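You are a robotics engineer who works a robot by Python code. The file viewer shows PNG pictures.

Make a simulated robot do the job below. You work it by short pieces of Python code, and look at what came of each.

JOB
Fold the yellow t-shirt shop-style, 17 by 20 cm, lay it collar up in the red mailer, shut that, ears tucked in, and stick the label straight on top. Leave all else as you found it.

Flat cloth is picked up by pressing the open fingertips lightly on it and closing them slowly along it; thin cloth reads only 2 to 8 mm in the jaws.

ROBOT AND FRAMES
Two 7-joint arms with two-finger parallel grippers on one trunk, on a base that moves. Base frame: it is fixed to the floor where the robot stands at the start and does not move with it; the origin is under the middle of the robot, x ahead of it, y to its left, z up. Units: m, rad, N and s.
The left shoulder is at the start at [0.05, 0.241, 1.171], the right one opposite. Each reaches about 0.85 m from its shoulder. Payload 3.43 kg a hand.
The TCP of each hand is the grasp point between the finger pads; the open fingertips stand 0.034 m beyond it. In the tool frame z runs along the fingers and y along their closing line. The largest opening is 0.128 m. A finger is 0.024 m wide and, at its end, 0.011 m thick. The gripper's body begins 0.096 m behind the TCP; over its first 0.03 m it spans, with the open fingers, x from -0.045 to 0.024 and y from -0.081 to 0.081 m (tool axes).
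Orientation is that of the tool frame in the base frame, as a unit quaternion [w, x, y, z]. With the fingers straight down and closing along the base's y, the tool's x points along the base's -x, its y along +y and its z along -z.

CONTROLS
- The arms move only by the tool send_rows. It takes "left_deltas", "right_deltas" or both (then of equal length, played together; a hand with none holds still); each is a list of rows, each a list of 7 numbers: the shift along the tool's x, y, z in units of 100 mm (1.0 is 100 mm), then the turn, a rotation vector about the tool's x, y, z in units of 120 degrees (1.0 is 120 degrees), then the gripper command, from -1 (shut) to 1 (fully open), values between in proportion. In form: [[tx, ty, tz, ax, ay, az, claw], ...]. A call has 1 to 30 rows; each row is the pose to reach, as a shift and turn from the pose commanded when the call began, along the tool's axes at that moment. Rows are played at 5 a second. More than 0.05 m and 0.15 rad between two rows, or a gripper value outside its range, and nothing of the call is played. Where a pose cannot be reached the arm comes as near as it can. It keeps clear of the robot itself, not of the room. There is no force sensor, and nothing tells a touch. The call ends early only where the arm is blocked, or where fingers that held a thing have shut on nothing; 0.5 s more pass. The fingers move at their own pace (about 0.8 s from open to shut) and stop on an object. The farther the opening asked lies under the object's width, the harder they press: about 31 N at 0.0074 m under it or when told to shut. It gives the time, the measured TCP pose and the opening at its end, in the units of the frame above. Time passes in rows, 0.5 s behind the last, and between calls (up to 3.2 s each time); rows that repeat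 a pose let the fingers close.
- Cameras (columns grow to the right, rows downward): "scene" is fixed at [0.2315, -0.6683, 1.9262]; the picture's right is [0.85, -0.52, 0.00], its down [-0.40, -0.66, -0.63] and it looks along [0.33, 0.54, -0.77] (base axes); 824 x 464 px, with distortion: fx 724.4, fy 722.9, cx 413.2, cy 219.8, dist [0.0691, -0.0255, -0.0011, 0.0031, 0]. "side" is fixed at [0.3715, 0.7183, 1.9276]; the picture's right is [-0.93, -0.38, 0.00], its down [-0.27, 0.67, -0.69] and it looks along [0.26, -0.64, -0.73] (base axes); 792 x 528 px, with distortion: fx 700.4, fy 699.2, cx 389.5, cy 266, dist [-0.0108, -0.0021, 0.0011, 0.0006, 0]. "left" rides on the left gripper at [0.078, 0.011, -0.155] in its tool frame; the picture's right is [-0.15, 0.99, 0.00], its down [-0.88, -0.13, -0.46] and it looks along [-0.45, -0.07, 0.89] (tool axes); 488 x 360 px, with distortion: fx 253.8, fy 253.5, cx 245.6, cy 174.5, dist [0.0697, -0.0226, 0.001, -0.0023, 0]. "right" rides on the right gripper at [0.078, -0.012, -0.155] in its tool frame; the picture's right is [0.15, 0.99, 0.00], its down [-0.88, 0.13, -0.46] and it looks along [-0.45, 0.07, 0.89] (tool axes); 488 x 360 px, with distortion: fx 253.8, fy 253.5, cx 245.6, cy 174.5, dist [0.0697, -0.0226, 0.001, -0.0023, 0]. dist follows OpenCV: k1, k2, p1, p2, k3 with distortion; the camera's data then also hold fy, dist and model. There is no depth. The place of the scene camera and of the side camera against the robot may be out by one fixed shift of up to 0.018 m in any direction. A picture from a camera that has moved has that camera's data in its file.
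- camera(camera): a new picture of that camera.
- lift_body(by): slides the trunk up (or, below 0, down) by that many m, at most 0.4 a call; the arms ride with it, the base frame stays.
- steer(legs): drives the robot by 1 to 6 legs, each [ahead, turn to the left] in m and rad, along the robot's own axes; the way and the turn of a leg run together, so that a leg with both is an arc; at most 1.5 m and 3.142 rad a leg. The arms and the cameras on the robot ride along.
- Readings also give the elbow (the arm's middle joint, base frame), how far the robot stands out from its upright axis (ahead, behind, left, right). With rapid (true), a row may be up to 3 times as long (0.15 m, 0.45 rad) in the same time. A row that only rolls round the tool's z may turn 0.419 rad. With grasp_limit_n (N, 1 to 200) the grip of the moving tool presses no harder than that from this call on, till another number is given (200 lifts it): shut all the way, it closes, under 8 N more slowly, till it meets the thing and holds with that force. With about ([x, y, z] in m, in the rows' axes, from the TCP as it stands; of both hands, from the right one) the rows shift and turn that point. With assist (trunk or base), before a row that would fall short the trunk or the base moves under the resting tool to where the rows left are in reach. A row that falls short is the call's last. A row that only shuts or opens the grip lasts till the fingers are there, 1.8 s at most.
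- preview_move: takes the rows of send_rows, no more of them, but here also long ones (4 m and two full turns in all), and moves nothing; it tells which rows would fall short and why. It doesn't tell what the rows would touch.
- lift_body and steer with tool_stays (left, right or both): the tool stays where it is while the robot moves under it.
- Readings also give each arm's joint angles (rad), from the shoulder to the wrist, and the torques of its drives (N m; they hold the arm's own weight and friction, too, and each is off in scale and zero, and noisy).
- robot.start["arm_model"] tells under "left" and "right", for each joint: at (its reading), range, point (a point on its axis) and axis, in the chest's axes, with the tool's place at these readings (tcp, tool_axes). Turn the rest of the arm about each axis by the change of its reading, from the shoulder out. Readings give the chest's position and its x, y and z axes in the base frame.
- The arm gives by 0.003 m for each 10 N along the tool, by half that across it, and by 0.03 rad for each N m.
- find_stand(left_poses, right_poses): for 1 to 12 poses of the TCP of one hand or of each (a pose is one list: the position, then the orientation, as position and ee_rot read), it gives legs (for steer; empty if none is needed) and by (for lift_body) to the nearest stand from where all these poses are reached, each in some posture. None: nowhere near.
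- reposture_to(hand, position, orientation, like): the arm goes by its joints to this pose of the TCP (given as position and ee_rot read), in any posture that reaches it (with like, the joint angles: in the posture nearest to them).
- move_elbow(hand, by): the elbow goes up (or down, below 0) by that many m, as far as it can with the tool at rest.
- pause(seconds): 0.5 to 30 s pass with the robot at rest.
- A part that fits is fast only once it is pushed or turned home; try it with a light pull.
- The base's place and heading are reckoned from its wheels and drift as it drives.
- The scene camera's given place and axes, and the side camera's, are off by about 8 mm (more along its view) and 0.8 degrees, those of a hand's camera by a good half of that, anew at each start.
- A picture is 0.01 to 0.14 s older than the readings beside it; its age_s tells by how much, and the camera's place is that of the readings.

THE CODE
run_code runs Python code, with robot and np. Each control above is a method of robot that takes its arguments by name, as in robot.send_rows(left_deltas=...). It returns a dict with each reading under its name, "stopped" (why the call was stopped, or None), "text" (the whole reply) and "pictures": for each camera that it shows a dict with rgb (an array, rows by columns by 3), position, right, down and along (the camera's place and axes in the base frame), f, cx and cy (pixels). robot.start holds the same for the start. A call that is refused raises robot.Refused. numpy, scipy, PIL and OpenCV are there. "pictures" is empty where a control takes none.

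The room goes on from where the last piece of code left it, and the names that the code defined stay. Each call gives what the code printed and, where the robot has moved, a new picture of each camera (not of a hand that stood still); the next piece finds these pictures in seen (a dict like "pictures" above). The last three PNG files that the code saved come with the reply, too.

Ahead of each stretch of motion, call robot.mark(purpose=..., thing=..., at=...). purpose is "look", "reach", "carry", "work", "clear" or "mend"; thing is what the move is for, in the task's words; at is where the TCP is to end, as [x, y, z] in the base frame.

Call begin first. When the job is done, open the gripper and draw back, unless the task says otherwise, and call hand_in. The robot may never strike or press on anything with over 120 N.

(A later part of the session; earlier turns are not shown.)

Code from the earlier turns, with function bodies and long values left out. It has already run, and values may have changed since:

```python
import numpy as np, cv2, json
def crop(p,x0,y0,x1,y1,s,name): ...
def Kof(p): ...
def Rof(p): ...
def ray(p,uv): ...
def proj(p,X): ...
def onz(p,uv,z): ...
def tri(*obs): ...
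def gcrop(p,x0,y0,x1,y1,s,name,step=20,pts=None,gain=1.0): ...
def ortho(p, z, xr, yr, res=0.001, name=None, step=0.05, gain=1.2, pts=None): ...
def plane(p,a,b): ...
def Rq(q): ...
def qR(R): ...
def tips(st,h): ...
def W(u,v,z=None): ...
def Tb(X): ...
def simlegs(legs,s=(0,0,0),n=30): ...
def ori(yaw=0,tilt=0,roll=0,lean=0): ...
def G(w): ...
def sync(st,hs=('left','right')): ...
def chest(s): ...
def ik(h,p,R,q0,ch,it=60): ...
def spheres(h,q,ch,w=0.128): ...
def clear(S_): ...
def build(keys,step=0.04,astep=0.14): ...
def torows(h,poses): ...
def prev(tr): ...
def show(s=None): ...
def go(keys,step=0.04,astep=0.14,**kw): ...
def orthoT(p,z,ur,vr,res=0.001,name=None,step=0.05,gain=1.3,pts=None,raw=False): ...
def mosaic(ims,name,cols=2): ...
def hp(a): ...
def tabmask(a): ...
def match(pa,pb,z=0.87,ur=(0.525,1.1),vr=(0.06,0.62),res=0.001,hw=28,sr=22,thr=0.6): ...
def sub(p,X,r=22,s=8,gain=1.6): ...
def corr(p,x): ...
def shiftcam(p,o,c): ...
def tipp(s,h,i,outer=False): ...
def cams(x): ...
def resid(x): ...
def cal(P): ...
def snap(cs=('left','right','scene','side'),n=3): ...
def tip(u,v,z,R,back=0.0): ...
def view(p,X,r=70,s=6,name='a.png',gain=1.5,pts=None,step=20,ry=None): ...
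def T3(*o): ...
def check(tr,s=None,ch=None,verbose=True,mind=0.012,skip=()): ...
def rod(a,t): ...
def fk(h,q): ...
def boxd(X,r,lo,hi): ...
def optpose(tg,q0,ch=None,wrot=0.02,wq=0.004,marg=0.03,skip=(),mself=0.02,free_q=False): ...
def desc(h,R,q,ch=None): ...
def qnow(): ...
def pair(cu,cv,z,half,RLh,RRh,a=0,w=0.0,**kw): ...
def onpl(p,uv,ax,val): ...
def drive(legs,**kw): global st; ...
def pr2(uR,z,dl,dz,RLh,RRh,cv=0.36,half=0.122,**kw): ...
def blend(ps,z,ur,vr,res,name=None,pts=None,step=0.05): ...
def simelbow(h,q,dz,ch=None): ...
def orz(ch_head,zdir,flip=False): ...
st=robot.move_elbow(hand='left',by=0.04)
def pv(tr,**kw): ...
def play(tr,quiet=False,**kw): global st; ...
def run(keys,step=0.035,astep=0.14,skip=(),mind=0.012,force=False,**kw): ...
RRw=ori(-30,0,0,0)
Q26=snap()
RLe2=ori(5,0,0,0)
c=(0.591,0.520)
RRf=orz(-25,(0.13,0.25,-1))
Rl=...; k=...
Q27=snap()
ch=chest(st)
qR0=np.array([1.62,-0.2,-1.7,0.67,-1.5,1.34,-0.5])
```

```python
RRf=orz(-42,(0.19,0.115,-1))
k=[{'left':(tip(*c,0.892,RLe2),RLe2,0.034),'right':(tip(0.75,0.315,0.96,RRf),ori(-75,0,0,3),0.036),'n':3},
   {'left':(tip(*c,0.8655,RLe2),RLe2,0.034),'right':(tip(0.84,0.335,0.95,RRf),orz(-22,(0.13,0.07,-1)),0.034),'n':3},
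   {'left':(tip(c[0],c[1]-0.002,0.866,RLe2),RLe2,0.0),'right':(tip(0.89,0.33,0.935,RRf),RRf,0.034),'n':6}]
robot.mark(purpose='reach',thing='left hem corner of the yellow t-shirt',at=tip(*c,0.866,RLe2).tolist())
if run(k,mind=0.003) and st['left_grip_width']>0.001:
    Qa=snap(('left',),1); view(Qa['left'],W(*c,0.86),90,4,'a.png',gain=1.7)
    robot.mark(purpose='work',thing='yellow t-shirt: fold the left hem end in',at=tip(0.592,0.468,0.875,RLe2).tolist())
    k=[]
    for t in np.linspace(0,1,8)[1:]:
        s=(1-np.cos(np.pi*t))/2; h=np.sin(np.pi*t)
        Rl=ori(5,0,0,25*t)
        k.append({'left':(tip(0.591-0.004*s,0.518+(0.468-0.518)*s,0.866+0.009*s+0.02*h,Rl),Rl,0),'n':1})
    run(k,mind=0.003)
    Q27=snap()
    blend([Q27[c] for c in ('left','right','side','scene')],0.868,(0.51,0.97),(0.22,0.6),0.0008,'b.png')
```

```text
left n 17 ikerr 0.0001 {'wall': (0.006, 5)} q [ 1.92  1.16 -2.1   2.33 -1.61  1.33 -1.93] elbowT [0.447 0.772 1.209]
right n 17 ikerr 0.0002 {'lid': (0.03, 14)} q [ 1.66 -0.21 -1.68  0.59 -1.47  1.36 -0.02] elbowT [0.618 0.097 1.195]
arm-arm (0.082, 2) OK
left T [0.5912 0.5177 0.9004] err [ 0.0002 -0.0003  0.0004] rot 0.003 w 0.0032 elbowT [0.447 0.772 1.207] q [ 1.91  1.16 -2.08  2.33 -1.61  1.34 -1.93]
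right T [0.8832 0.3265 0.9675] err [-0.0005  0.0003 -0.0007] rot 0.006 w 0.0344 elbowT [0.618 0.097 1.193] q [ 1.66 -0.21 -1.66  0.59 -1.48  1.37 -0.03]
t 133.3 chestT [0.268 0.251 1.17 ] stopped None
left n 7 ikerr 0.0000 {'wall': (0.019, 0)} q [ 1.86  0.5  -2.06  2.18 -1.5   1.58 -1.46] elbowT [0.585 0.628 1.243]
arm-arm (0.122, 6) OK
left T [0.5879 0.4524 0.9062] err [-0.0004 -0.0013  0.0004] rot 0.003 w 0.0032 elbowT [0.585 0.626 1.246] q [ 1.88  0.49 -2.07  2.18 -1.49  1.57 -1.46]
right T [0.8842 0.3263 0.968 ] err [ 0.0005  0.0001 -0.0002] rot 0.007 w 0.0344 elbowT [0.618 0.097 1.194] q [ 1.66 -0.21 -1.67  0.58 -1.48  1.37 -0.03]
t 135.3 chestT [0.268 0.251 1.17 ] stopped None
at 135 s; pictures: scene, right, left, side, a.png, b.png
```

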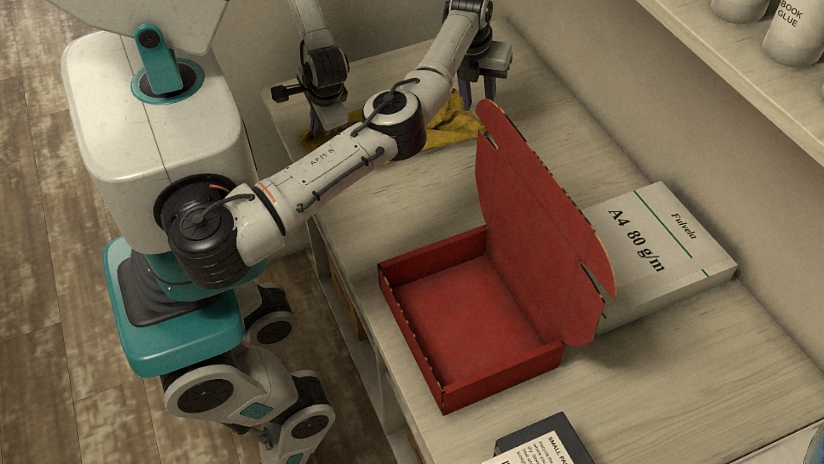

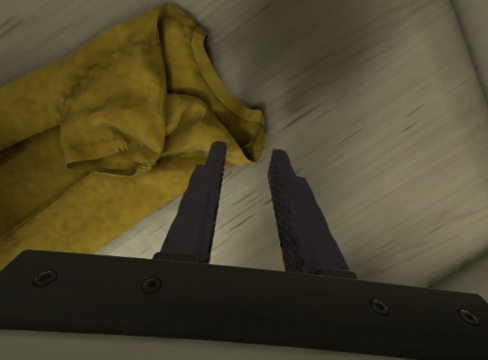

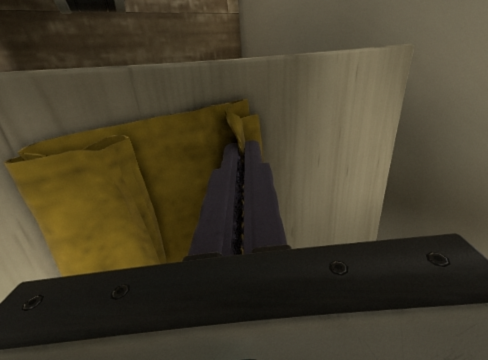

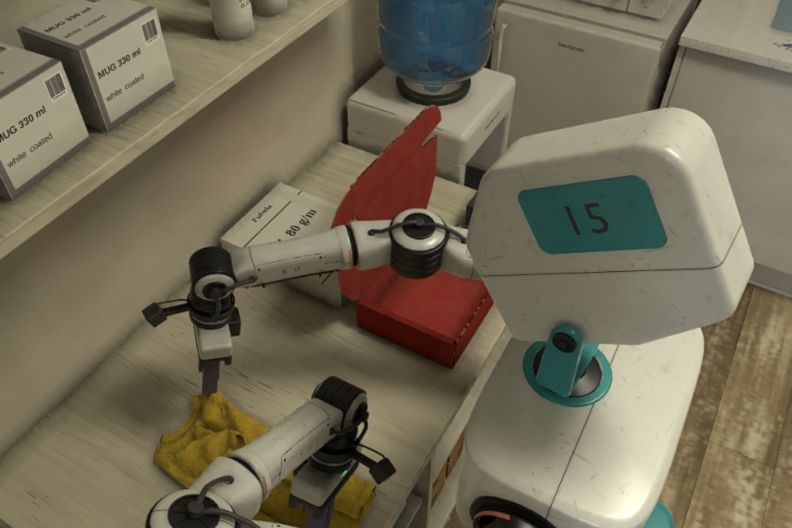

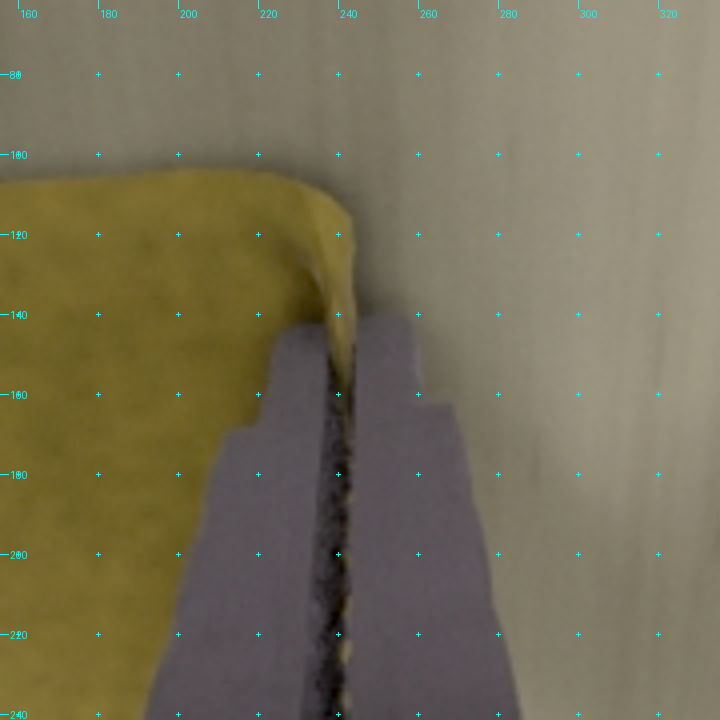

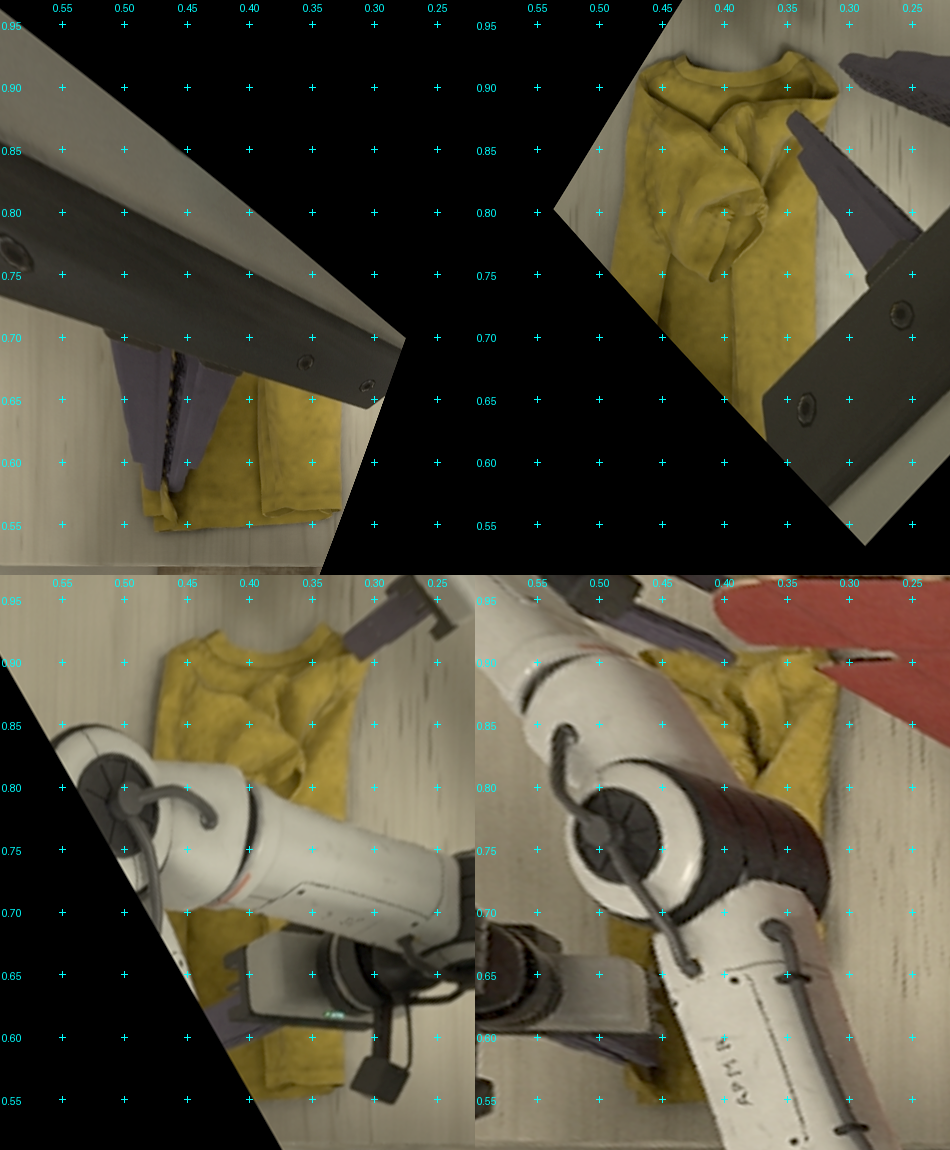

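```python
Ra=ori(5,0,0,20); Rb=ori(5,0,0,5); Rc=ori(25,0,0,0)
k=[{'left':(tip(0.587,0.462,0.877,Ra),Ra,0.026),'n':4},
   {'left':(tip(0.585,0.449,0.876,Rb),Rb,0.032),'n':3},
   {'left':(tip(0.585,0.447,0.866,Rb),Rb,0.032),'n':3},
   {'left':(tip(0.585,0.447,0.8655,Rb),Rb,0.032),'n':2},
   {'left':(tip(0.59,0.45,0.915,Rb),Rb,0.034),'n':2},
   {'left':(tip(0.64,0.47,0.95,Rc),Rc,0.034)}]
run(k,mind=0.003)
Q28=snap()
blend([Q28[c] for c in ('left','right','side','scene')],0.868,(0.51,0.97),(0.22,0.6),0.0008,'b.png')
view(Q28['right'],W(0.88,0.36,0.87),100,5,'a.png',gain=1.9,ry=85)
```

```text
left n 17 ikerr 0.0001 {'wall': (0.048, 16)} q [ 2.03  0.93 -1.92  2.14 -1.33  1.45 -1.57] elbowT [0.496 0.732 1.252]
arm-arm (0.095, 16) OK
left T [0.6404 0.4699 0.9846] err [ 0.0004 -0.0001  0.0006] rot 0.007 w 0.034 elbowT [0.496 0.732 1.253] q [ 2.03  0.93 -1.92  2.14 -1.34  1.44 -1.57]
right T [0.8843 0.326  0.968 ] err [ 0.0006 -0.0002 -0.0002] rot 0.007 w 0.0344 elbowT [0.618 0.097 1.194] q [ 1.66 -0.21 -1.67  0.58 -1.48  1.36 -0.03]
t 139.2 chestT [0.268 0.251 1.171] stopped None
at 139 s; pictures: scene, left, side, b.png, a.png
```

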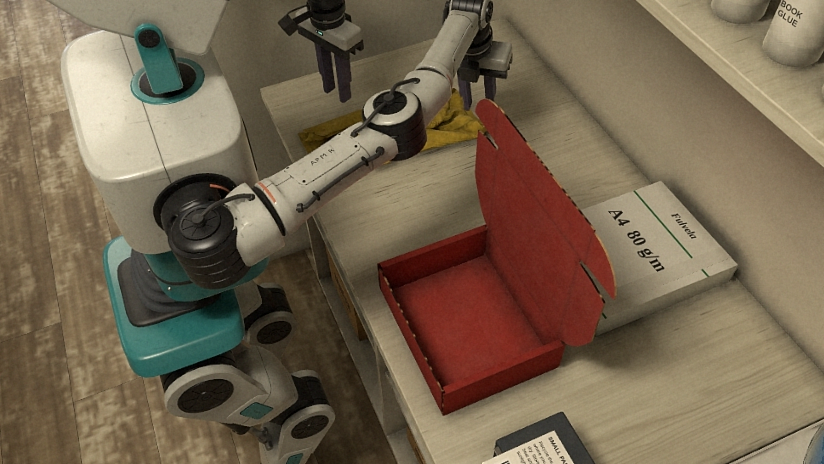

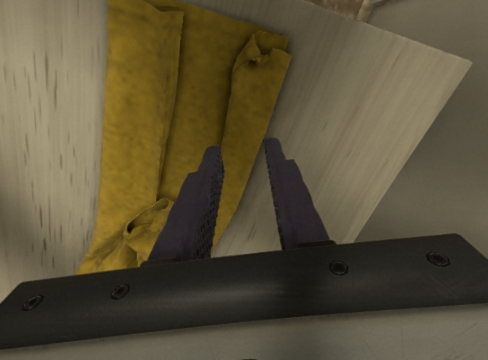

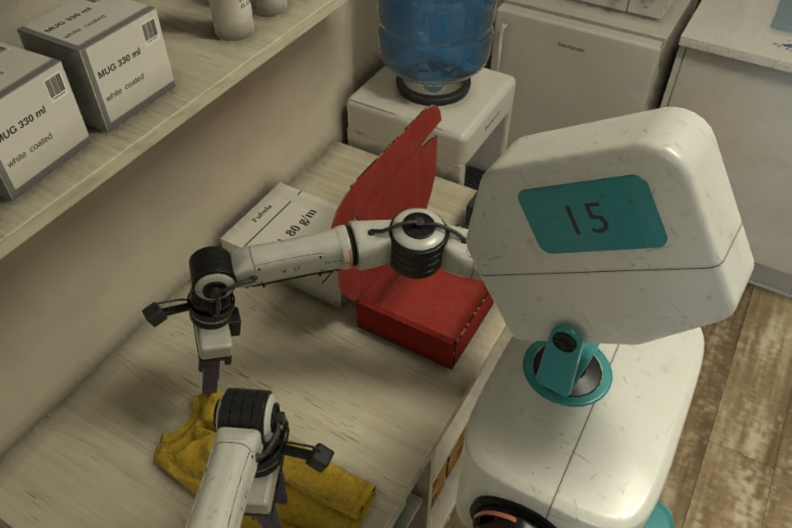

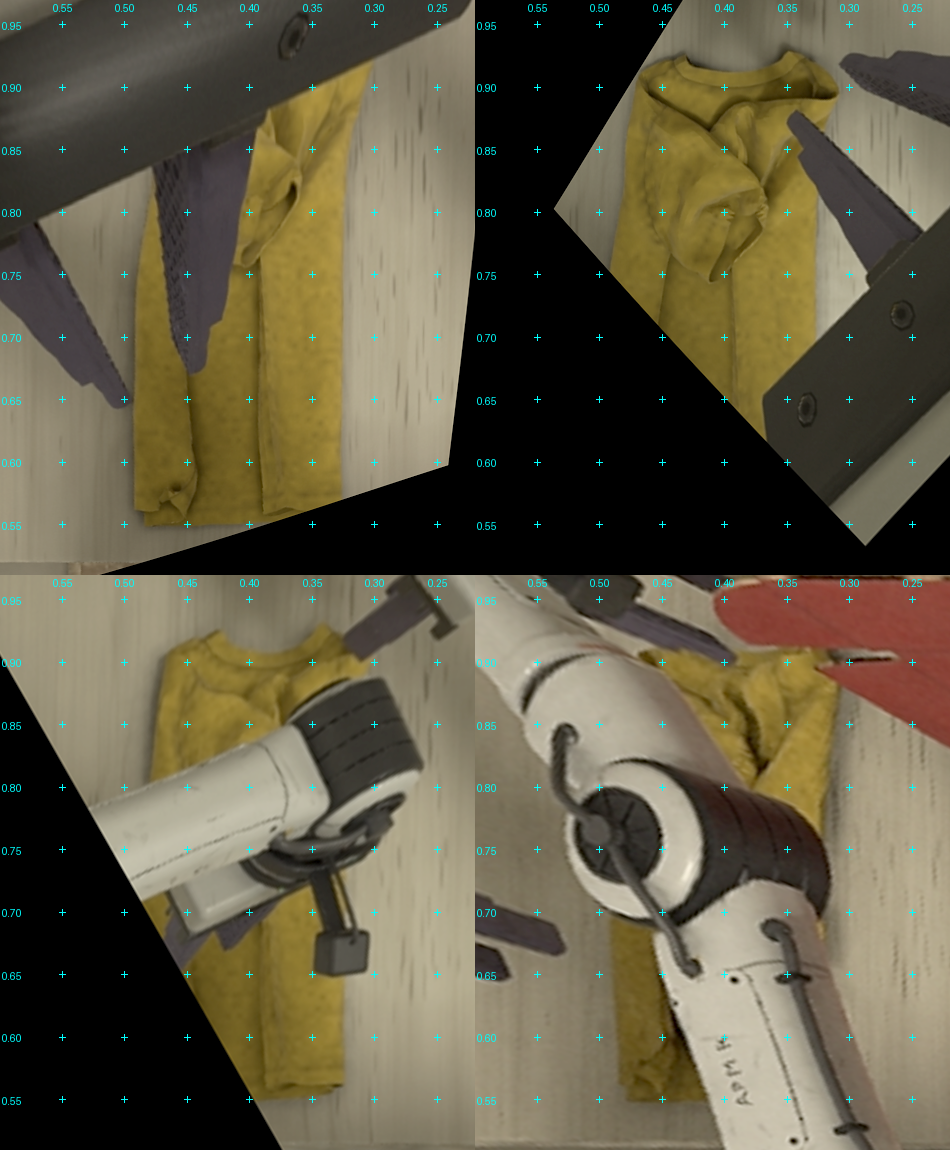

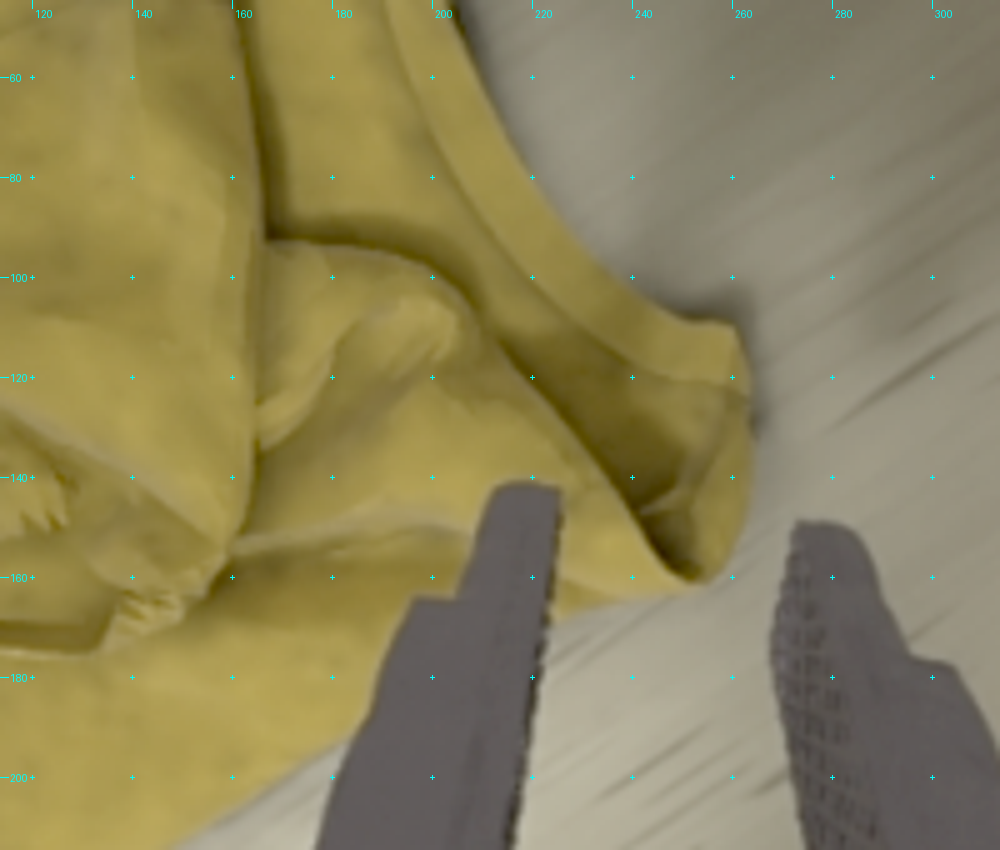

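```python
cR=(0.896,0.322); RLf=orz(162,(-0.05,-0.22,-1)); cL=(0.902,0.457)
k=[{'right':(tip(*cR,0.895,RRf),RRf,0.038),'left':(tip(0.76,0.50,0.95,RLf),ori(45,-6,0,0),0.036),'n':3},
   {'right':(tip(*cR,0.8645,RRf),RRf,0.038),'left':(tip(0.85,0.49,0.94,RLf),ori(62,-10,0,0),0.036),'n':3},
   {'right':(tip(cR[0]-0.001,cR[1]+0.001,0.8642,RRf),RRf,0.0),'left':(tip(0.90,0.465,0.915,RLf),RLf,0.036),'n':7}]
robot.mark(purpose='reach',thing='both shoulders of the yellow t-shirt',at=tip(*cR,0.8645,RRf).tolist())
check(build(k+[{'left':(tip(*cL,0.8645,RLf),RLf,0.036)}]))
run(k)
Q29=snap()
view(Q29['right'],W(0.89,0.35,0.87),100,4,'a.png',gain=1.9,ry=85)
blend([Q29[c] for c in ('left','side')],0.87,(0.78,0.97),(0.27,0.54),0.0005,'b.png',step=0.02)
```

```text
left n 16 ikerr 0.0002 {} q [ 1.57  0.25 -1.89  0.48 -1.06  1.44 -1.71] elbowT [0.62  0.555 1.165]
right n 16 ikerr 0.0002 {'lid': (0.025, 3)} q [ 1.53 -0.21 -1.72  0.57 -1.53  1.25 -0.04] elbowT [0.619 0.097 1.157]
arm-arm (0.005, 15) OK
left n 14 ikerr 0.0002 {} q [ 1.66  0.29 -1.88  0.54 -1.06  1.51 -1.69] elbowT [0.616 0.567 1.193]
right n 14 ikerr 0.0002 {'lid': (0.025, 3)} q [ 1.53 -0.21 -1.72  0.57 -1.53  1.25 -0.04] elbowT [0.619 0.097 1.157]
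arm-arm (0.029, 13) OK
left T [0.9012 0.4721 0.9489] err [-0.0005 -0.0002  0.0007] rot 0.002 w 0.0372 elbowT [0.616 0.566 1.191] q [ 1.65  0.29 -1.84  0.53 -1.1   1.52 -1.68]
right T [0.8889 0.3201 0.9013] err [0.0002 0.0009 0.0039] rot 0.010 w 0.006 elbowT [0.619 0.098 1.158] q [ 1.53 -0.21 -1.7   0.55 -1.52  1.26 -0.06]
t 142.4 chestT [0.267 0.251 1.172] stopped None
at 142 s; pictures: scene, right, left, side, a.png, b.png
```

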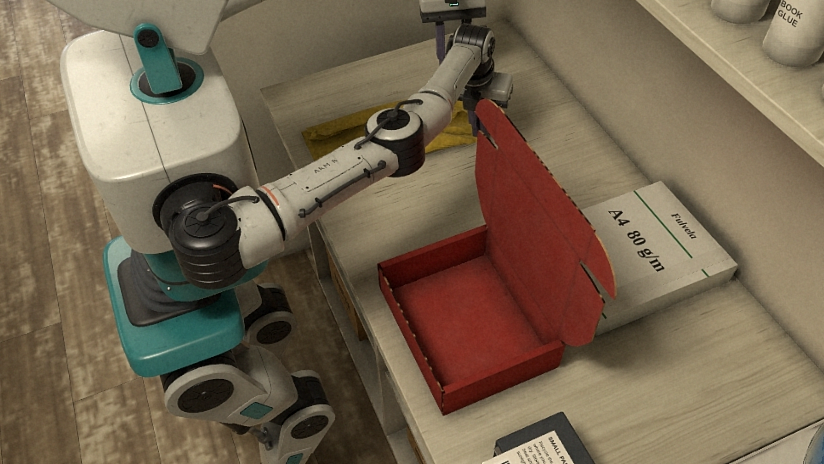

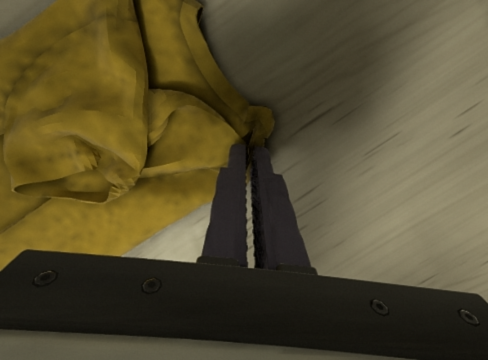

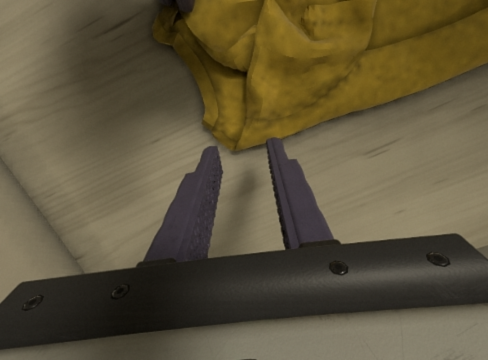

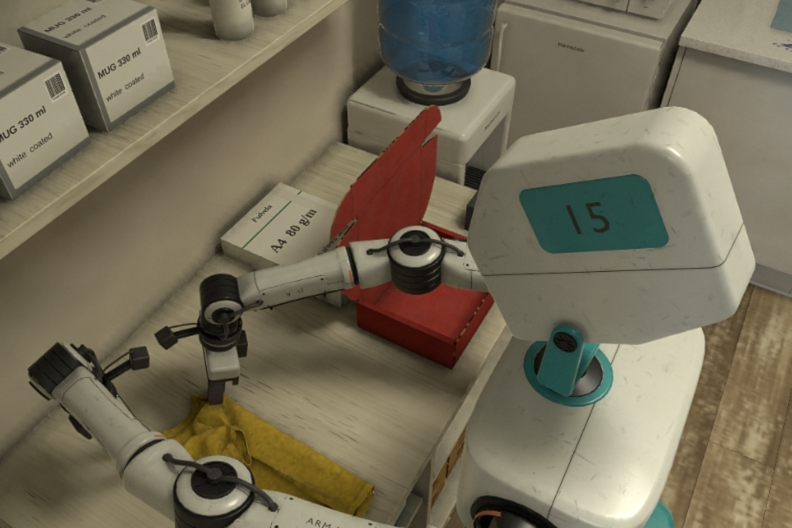

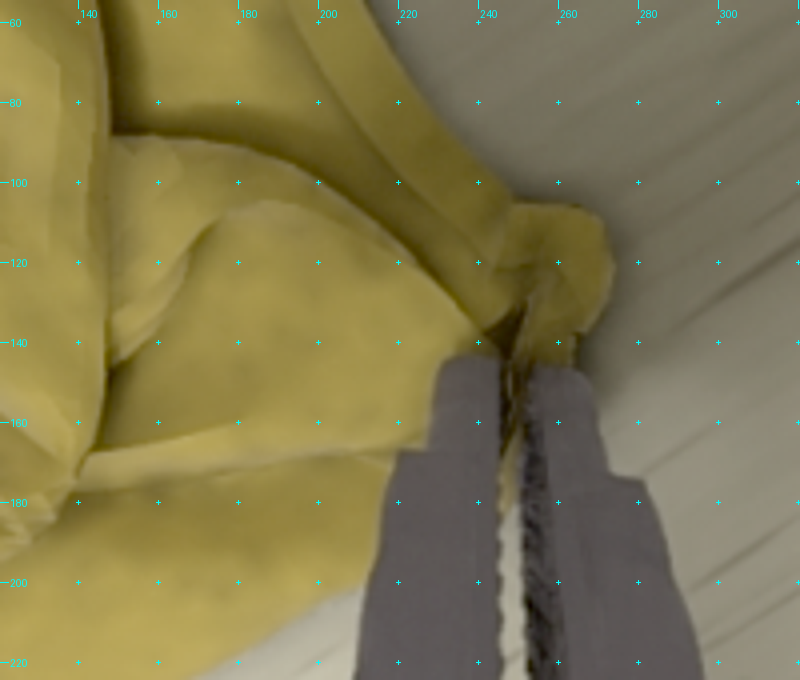

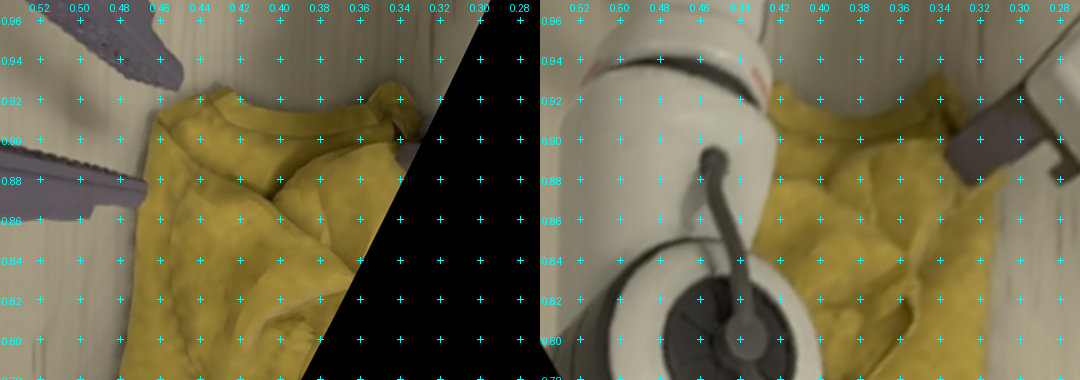

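```python
cL=(0.905,0.454)
k=[{'left':(tip(*cL,0.885,RLf),RLf,0.04),'right':(tip(0.894,0.322,0.868,RRf),orz(-38,(0.22,0.14,-1)),0),'n':2},
   {'left':(tip(*cL,0.866,RLf),RLf,0.04),'n':2},{'left':(tip(*cL,0.8655,RLf),RLf,0.04),'n':1},
   {'left':(tip(cL[0]-0.002,cL[1],0.8652,RLf),RLf,0.0),'n':7}]
if run(k) and st['left_grip_width']>0.001:
    Qa=snap(('left',),1); view(Qa['left'],W(*cL,0.86),90,4,'a.png',gain=1.7)
    def hp2(u,z,vl,vr,Rl,Rr,**kw): return dict({'left':(tip(u,vl,z,Rl),Rl,0),'right':(tip(u-0.004,vr,z,Rr),Rr,0)},**kw)
    k=[hp2(0.895,0.90,0.456,0.323,orz(163,(-0.02,-0.25,-1)),orz(-34,(0.25,0.14,-1))),
       hp2(0.868,0.965,0.46,0.326,orz(168,(0.0,-0.32,-1)),orz(-22,(0.25,0.16,-1))),
       hp2(0.825,1.01,0.464,0.329,orz(172,(0.03,-0.33,-1)),orz(-12,(0.2,0.25,-1))),
       hp2(0.785,1.027,0.467,0.332,orz(176,(0.05,-0.28,-1)),orz(-4,(0.15,0.33,-1)))]
    robot.mark(purpose='work',thing='yellow t-shirt: fold the collar end over onto the hem',at=W(0.555,0.47,0.915).tolist())
    run(k,step=0.025)
```

```text
left n 12 ikerr 0.0001 {} q [ 1.56  0.23 -1.85  0.45 -1.1   1.45 -1.72] elbowT [0.62  0.55  1.163]
right n 12 ikerr 0.0000 {'lid': (0.018, 11)} q [ 1.54 -0.14 -1.72  0.69 -1.55  1.21 -0.04] elbowT [0.623 0.078 1.161]
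arm-arm (-0.001, 6) NOT OK
NOT PLAYED
at 142 s; pictures: none, as the robot has not moved
```

```python
def hp2(u,z,vl,vr,Rl,Rr,**kw): return dict({'left':(tip(u,vl,z,Rl),Rl,0),'right':(tip(u-0.004,vr,z,Rr),Rr,0)},**kw)
RLf=orz(156,(-0.10,-0.26,-1)); RRg=orz(-44,(0.19,0.125,-1))
k1=[{'left':(tip(*cL,0.885,RLf),RLf,0.04),'right':(tip(0.894,0.322,0.868,RRg),RRg,0),'n':2},
   {'left':(tip(*cL,0.8665,RLf),RLf,0.04),'n':2},{'left':(tip(*cL,0.866,RLf),RLf,0.04),'n':1},
   {'left':(tip(cL[0]-0.002,cL[1],0.8657,RLf),RLf,0.0),'n':7}]
k2=[hp2(0.895,0.90,0.456,0.323,orz(158,(-0.08,-0.33,-1)),orz(-40,(0.20,0.13,-1))),
    hp2(0.868,0.965,0.46,0.326,orz(164,(-0.04,-0.42,-1)),orz(-28,(0.20,0.15,-1))),
    hp2(0.825,1.01,0.464,0.329,orz(171,(0.0,-0.40,-1)),orz(-14,(0.18,0.25,-1))),
    hp2(0.785,1.027,0.467,0.332,orz(176,(0.03,-0.30,-1)),orz(-4,(0.15,0.36,-1)))]
if check(build(k1+k2,0.025)):
  if run(k1) and st['left_grip_width']>0.001:
    Qa=snap(('left',),1); view(Qa['left'],W(*cL,0.86),90,4,'a.png',gain=1.7)
    robot.mark(purpose='work',thing='yellow t-shirt: fold the collar end over onto the hem',at=W(0.555,0.47,0.915).tolist())
    run(k2,step=0.025); Q30=snap()
    blend([Q30[c] for c in ('side','scene')],0.868,(0.51,0.97),(0.22,0.6),0.0008,'b.png')
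```

```text
left n 22 ikerr 0.0232 {'shelf': (0.044, 19)} q [ 2.03  0.79 -1.9   1.47 -1.04  1.42 -1.03] elbowT [0.522 0.703 1.268]
right n 22 ikerr 0.0001 {'lid': (0.016, 17)} q [ 1.77  0.21 -1.51  1.39 -1.41  1.33 -0.27] elbowT [ 0.621 -0.03   1.235]
arm-arm (0.018, 11) NOT OK
at 142 s; pictures: none, as the robot has not moved
```

```python
RLf=orz(157,(-0.045,-0.26,-1))
k1=[{'left':(tip(*cL,0.885,RLf),RLf,0.04),'right':(tip(0.894,0.322,0.868,RRg),RRg,0),'n':2},
   {'left':(tip(*cL,0.8665,RLf),RLf,0.04),'n':2},{'left':(tip(*cL,0.866,RLf),RLf,0.04),'n':1},
   {'left':(tip(cL[0]-0.002,cL[1],0.865,RLf),RLf,0.0),'n':7}]
k2[0]=hp2(0.893,0.90,0.456,0.323,orz(158,(-0.04,-0.33,-1)),orz(-40,(0.20,0.13,-1)))
if check(build(k1+k2,0.025)):
  if run(k1) and st['left_grip_width']>0.001:
    Qa=snap(('left',),1); view(Qa['left'],W(*cL,0.86),90,4,'a.png',gain=1.7)
    robot.mark(purpose='work',thing='yellow t-shirt: fold the collar end over onto the hem',at=W(0.555,0.47,0.915).tolist())
    run(k2,step=0.025); Q30=snap()
    blend([Q30[c] for c in ('side','scene')],0.868,(0.51,0.97),(0.22,0.6),0.0008,'b.png')
```

```text
left n 22 ikerr 0.0001 {'shelf': (0.044, 19)} q [ 1.98  0.8  -1.82  1.47 -1.08  1.45 -1.01] elbowT [0.525 0.705 1.257]
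right n 22 ikerr 0.0001 {'lid': (0.016, 17)} q [ 1.77  0.21 -1.51  1.39 -1.41  1.33 -0.27] elbowT [ 0.621 -0.03   1.235]
arm-arm (0.018, 3) OK
left n 12 ikerr 0.0001 {} q [ 1.55  0.26 -1.82  0.47 -1.09  1.44 -1.81] elbowT [0.618 0.557 1.161]
right n 12 ikerr 0.0001 {'lid': (0.024, 11)} q [ 1.54 -0.19 -1.71  0.6  -1.53  1.25  0.  ] elbowT [0.62  0.091 1.159]
arm-arm (0.018, 3) OK
left T [0.9048 0.4627 0.8993] err [0.0003 0.0001 0.0014] rot 0.006 w 0.0064 elbowT [0.618 0.56  1.162] q [ 1.55  0.27 -1.82  0.49 -1.09  1.44 -1.8 ]
right T [0.8883 0.3179 0.9023] err [0.0006 0.     0.0011] rot 0.007 w 0.0032 elbowT [0.62  0.091 1.16 ] q [ 1.54 -0.19 -1.71  0.59 -1.52  1.25 -0.01]
t 151.2 chestT [0.268 0.251 1.172] stopped None
left n 10 ikerr 0.0000 {'shelf': (0.043, 6)} q [ 1.97  0.81 -1.81  1.47 -1.09  1.46 -1.  ] elbowT [0.525 0.706 1.256]
right n 10 ikerr 0.0000 {'lid': (0.015, 3)} q [ 1.77  0.21 -1.51  1.39 -1.41  1.33 -0.26] elbowT [ 0.622 -0.03   1.235]
arm-arm (0.024, 0) OK
left T [0.7849 0.477  1.0601] err [0.0009 0.0003 0.0005] rot 0.003 w 0.0062 elbowT [0.524 0.704 1.262] q [ 2.01  0.8  -1.86  1.47 -1.06  1.44 -1.02]
right T [0.7774 0.3202 1.059 ] err [ 0.0011 -0.0004  0.0003] rot 0.007 w 0.0032 elbowT [ 0.621 -0.03   1.237] q [ 1.79  0.21 -1.52  1.38 -1.38  1.33 -0.27]
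t 153.7 chestT [0.268 0.252 1.17 ] stopped None
at 160 s; pictures: scene, right, left, side, a.png, b.png
```

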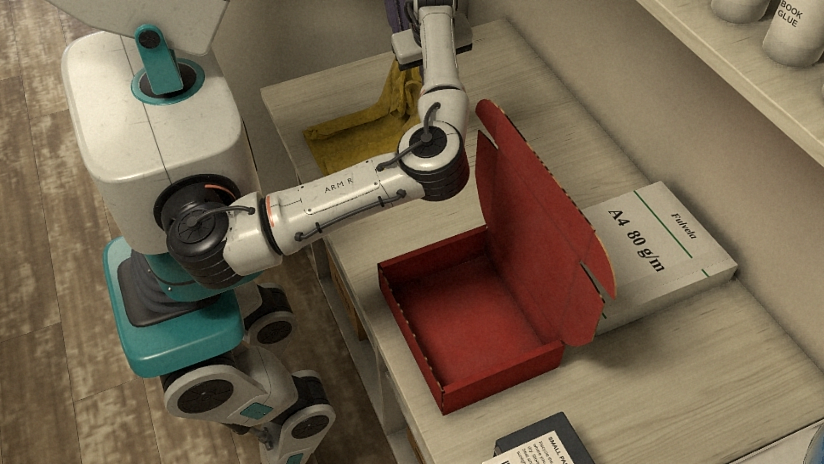

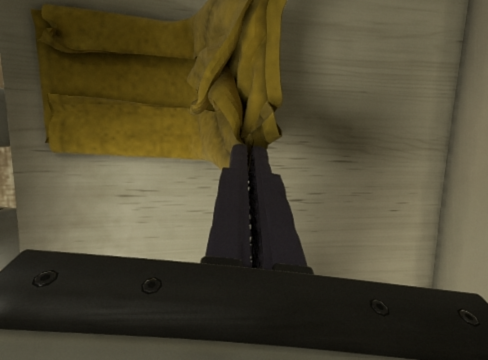

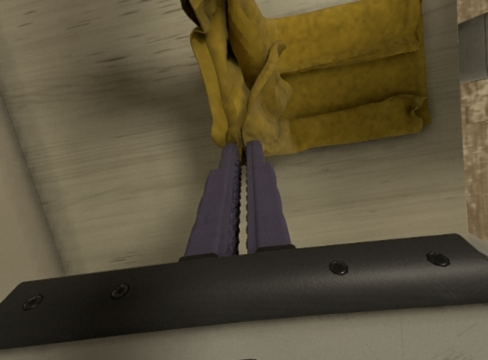

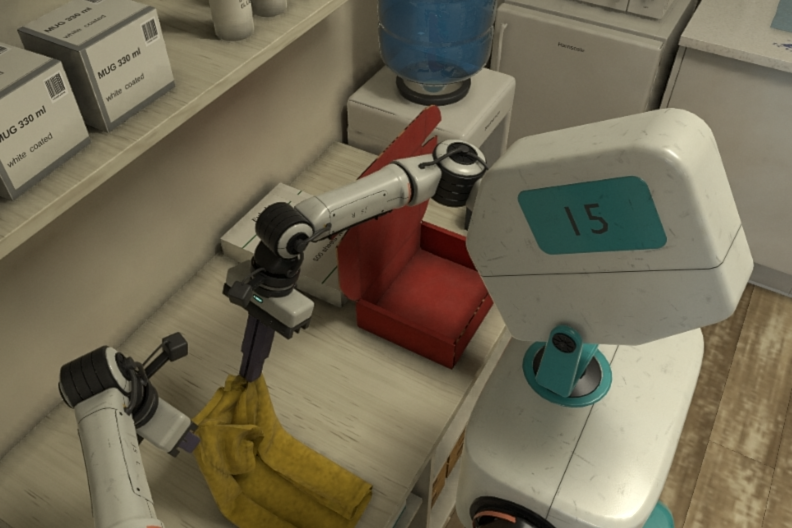

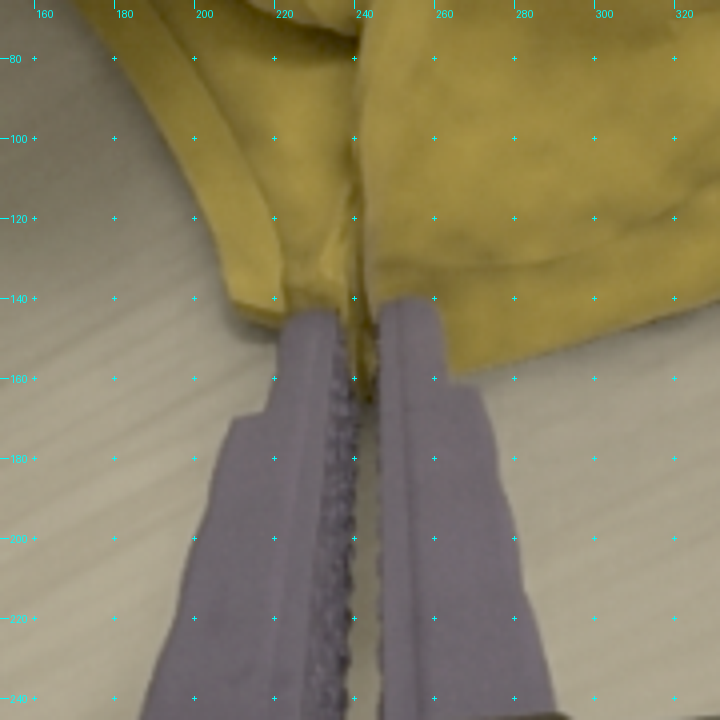

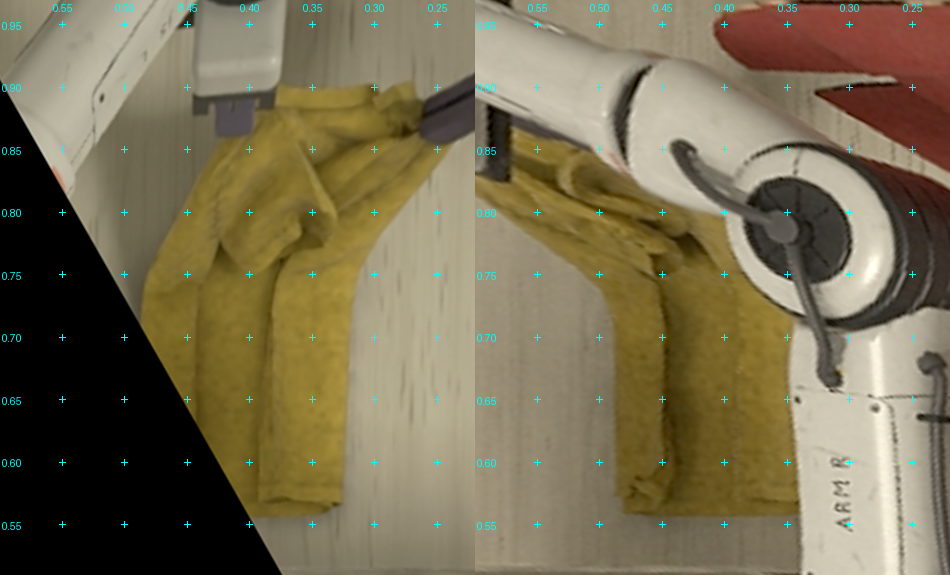

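```python
drive([[-0.115,0]])
k=[hp2(0.622,0.995,0.472,0.337,orz(182,(0.10,-0.22,-1)),orz(4,(0.2,0.42,-1))),
   hp2(0.582,0.94,0.475,0.34,orz(188,(0.2,-0.14,-1)),orz(14,(0.25,0.42,-1))),
   hp2(0.564,0.888,0.476,0.341,orz(192,(0.28,-0.10,-1)),orz(22,(0.28,0.42,-1)))]
if run(k,step=0.025,mind=0.003):
    Q31=snap()
    blend([Q31[c] for c in ('left','right','side','scene')],0.88,(0.49,0.80),(0.26,0.56),0.0006,'b.png')
```

```text
left T [0.671  0.4758 1.0598] err [0. 0. 0.] rot 0.000 w 0.0062 elbowT [0.41  0.703 1.262] q [ 2.01  0.8  -1.86  1.47 -1.05  1.44 -1.02]
right T [0.6636 0.319  1.0589] err [0. 0. 0.] rot 0.000 w 0.0032 elbowT [ 0.509 -0.033  1.236] q [ 1.78  0.21 -1.52  1.39 -1.39  1.32 -0.28]
t 166.1 chestT [0.155 0.25  1.17 ] stopped None
left n 9 ikerr 0.0000 {'wall': (0.024, 8)} q [ 1.99  1.07 -2.13  2.28 -1.77  1.1  -0.12] elbowT [0.353 0.756 1.227]
right n 9 ikerr 0.0000 {} q [ 1.65  0.28 -1.78  1.98 -1.93  1.04 -0.07] elbowT [ 0.511 -0.054  1.188]
arm-arm (0.026, 8) OK
left T [0.5543 0.479  0.9209] err [-0.0005 -0.0003  0.0003] rot 0.005 w 0.0062 elbowT [0.352 0.757 1.223] q [ 1.97  1.08 -2.11  2.28 -1.77  1.12 -0.13]
right T [0.551  0.3292 0.9181] err [-0.0005  0.001  -0.0003] rot 0.002 w 0.0032 elbowT [ 0.511 -0.054  1.188] q [ 1.64  0.28 -1.78  1.98 -1.93  1.04 -0.07]
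t 169.2 chestT [0.154 0.25  1.17 ] stopped None
at 169 s; pictures: scene, right, left, side, b.png
```

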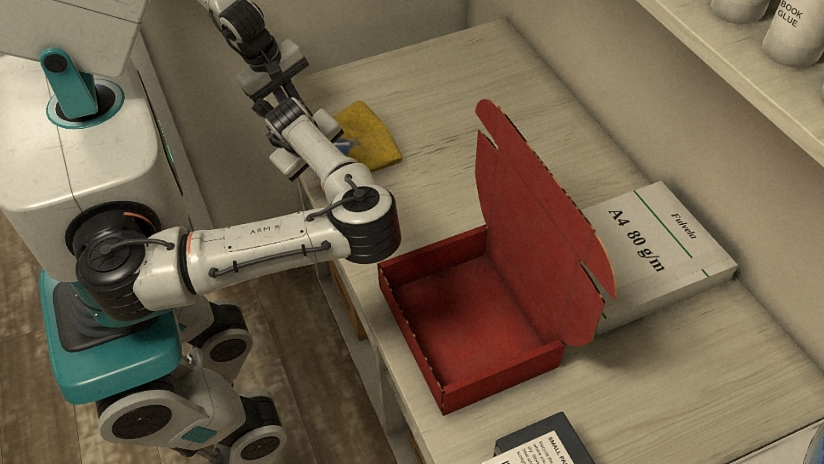

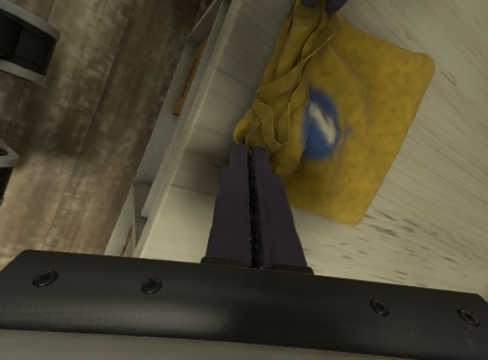

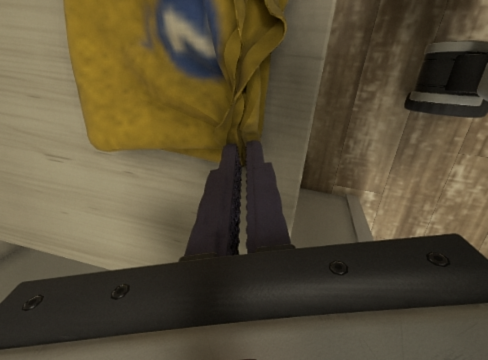

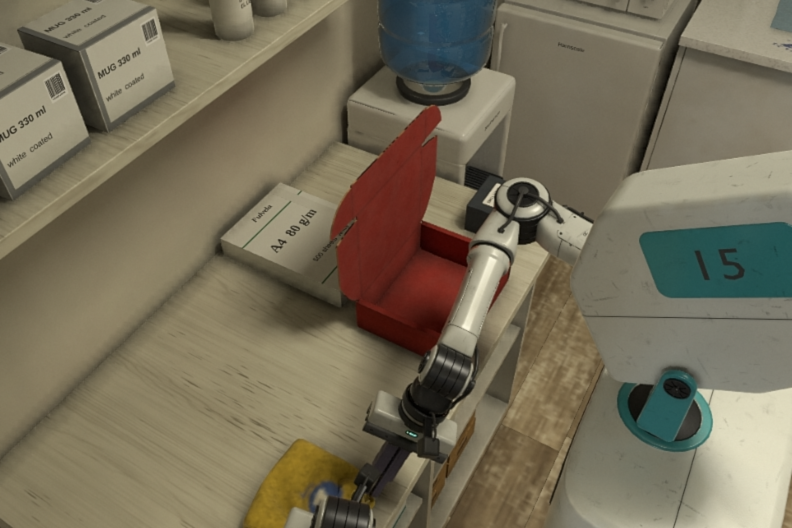

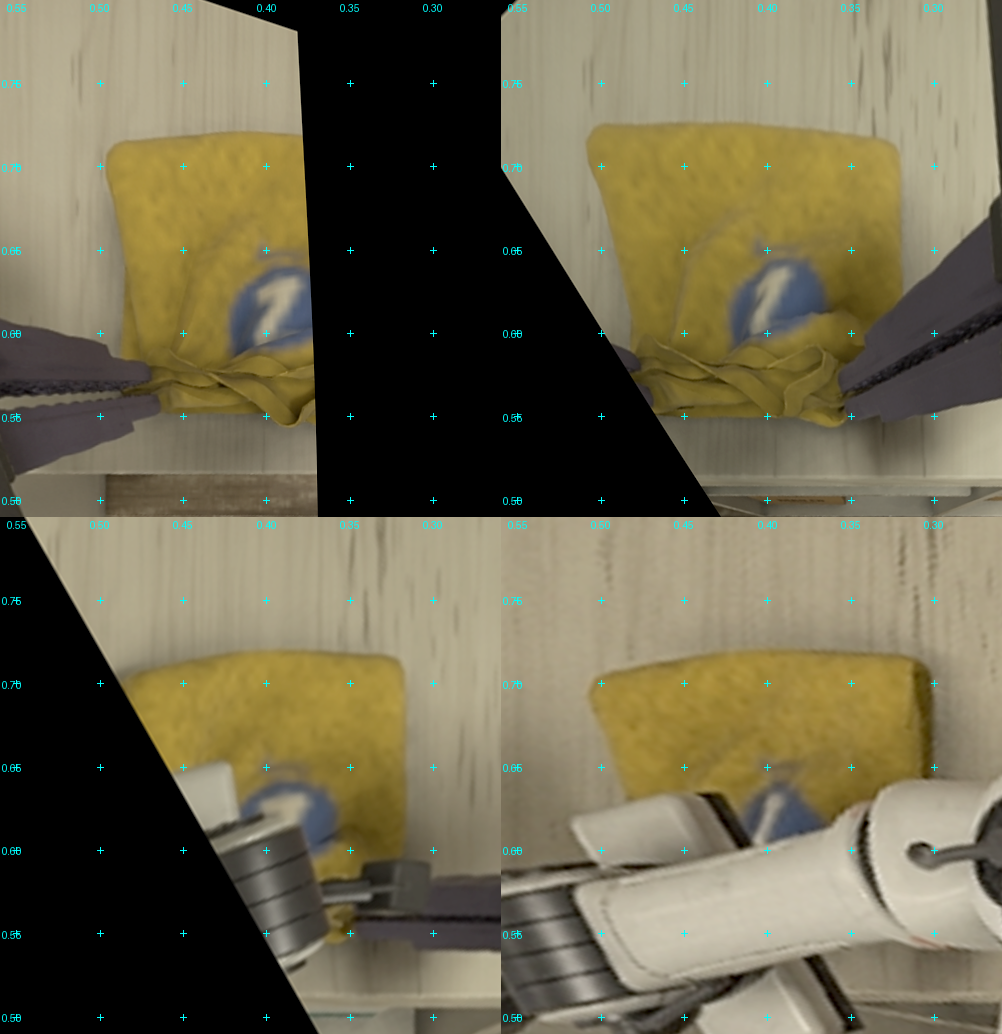

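```python
Rl=orz(190,(0.2,-0.03,-1)); Rr=orz(18,(0.25,0.42,-1))
Rl2=orz(186,(0.05,0.0,-1)); Rr2=orz(10,(0.15,0.5,-1))
def hw(u,z,vl,vr,Rl,Rr,w,du=0.004,**kw): return dict({'left':(tip(u,vl,z,Rl),Rl,w),'right':(tip(u-du,vr,z,Rr),Rr,w)},**kw)
k=[hw(0.562,0.882,0.476,0.341,Rl,Rr,0,n=2),
   hw(0.556,0.882,0.474,0.342,Rl,Rr,0.024,n=4),
   hw(0.527,0.882,0.472,0.343,Rl2,Rr2,0.028,n=4),
   hw(0.525,0.93,0.475,0.335,Rl2,Rr2,0.04,n=2)]
if run(k,step=0.025,mind=0.003):
    Q32=snap()
    blend([Q32[c] for c in ('left','right','side','scene')],0.878,(0.49,0.78),(0.26,0.56),0.0006,'b.png')
```

```text
left n 12 ikerr 0.0000 {'wall': (0.031, 0)} q [ 2.07  0.95 -2.04  2.2  -1.41  1.35 -0.31] elbowT [0.373 0.736 1.255]
right n 12 ikerr 0.0002 {} q [ 1.66  0.38 -1.66  2.07 -1.74  1.05  0.06] elbowT [ 0.503 -0.084  1.194]
arm-arm (0.012, 8) OK
left T [0.5226 0.4752 0.9639] err [-0.0007  0.0002 -0.0001] rot 0.003 w 0.0396 elbowT [0.373 0.736 1.255] q [ 2.07  0.96 -2.03  2.2  -1.41  1.35 -0.3 ]
right T [0.5164 0.3203 0.9604] err [-0.0001  0.0004  0.0003] rot 0.003 w 0.0402 elbowT [ 0.503 -0.084  1.19 ] q [ 1.65  0.38 -1.64  2.07 -1.75  1.06  0.07]
t 172.0 chestT [0.155 0.25  1.17 ] stopped None
at 172 s; pictures: scene, right, left, side, b.png
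```

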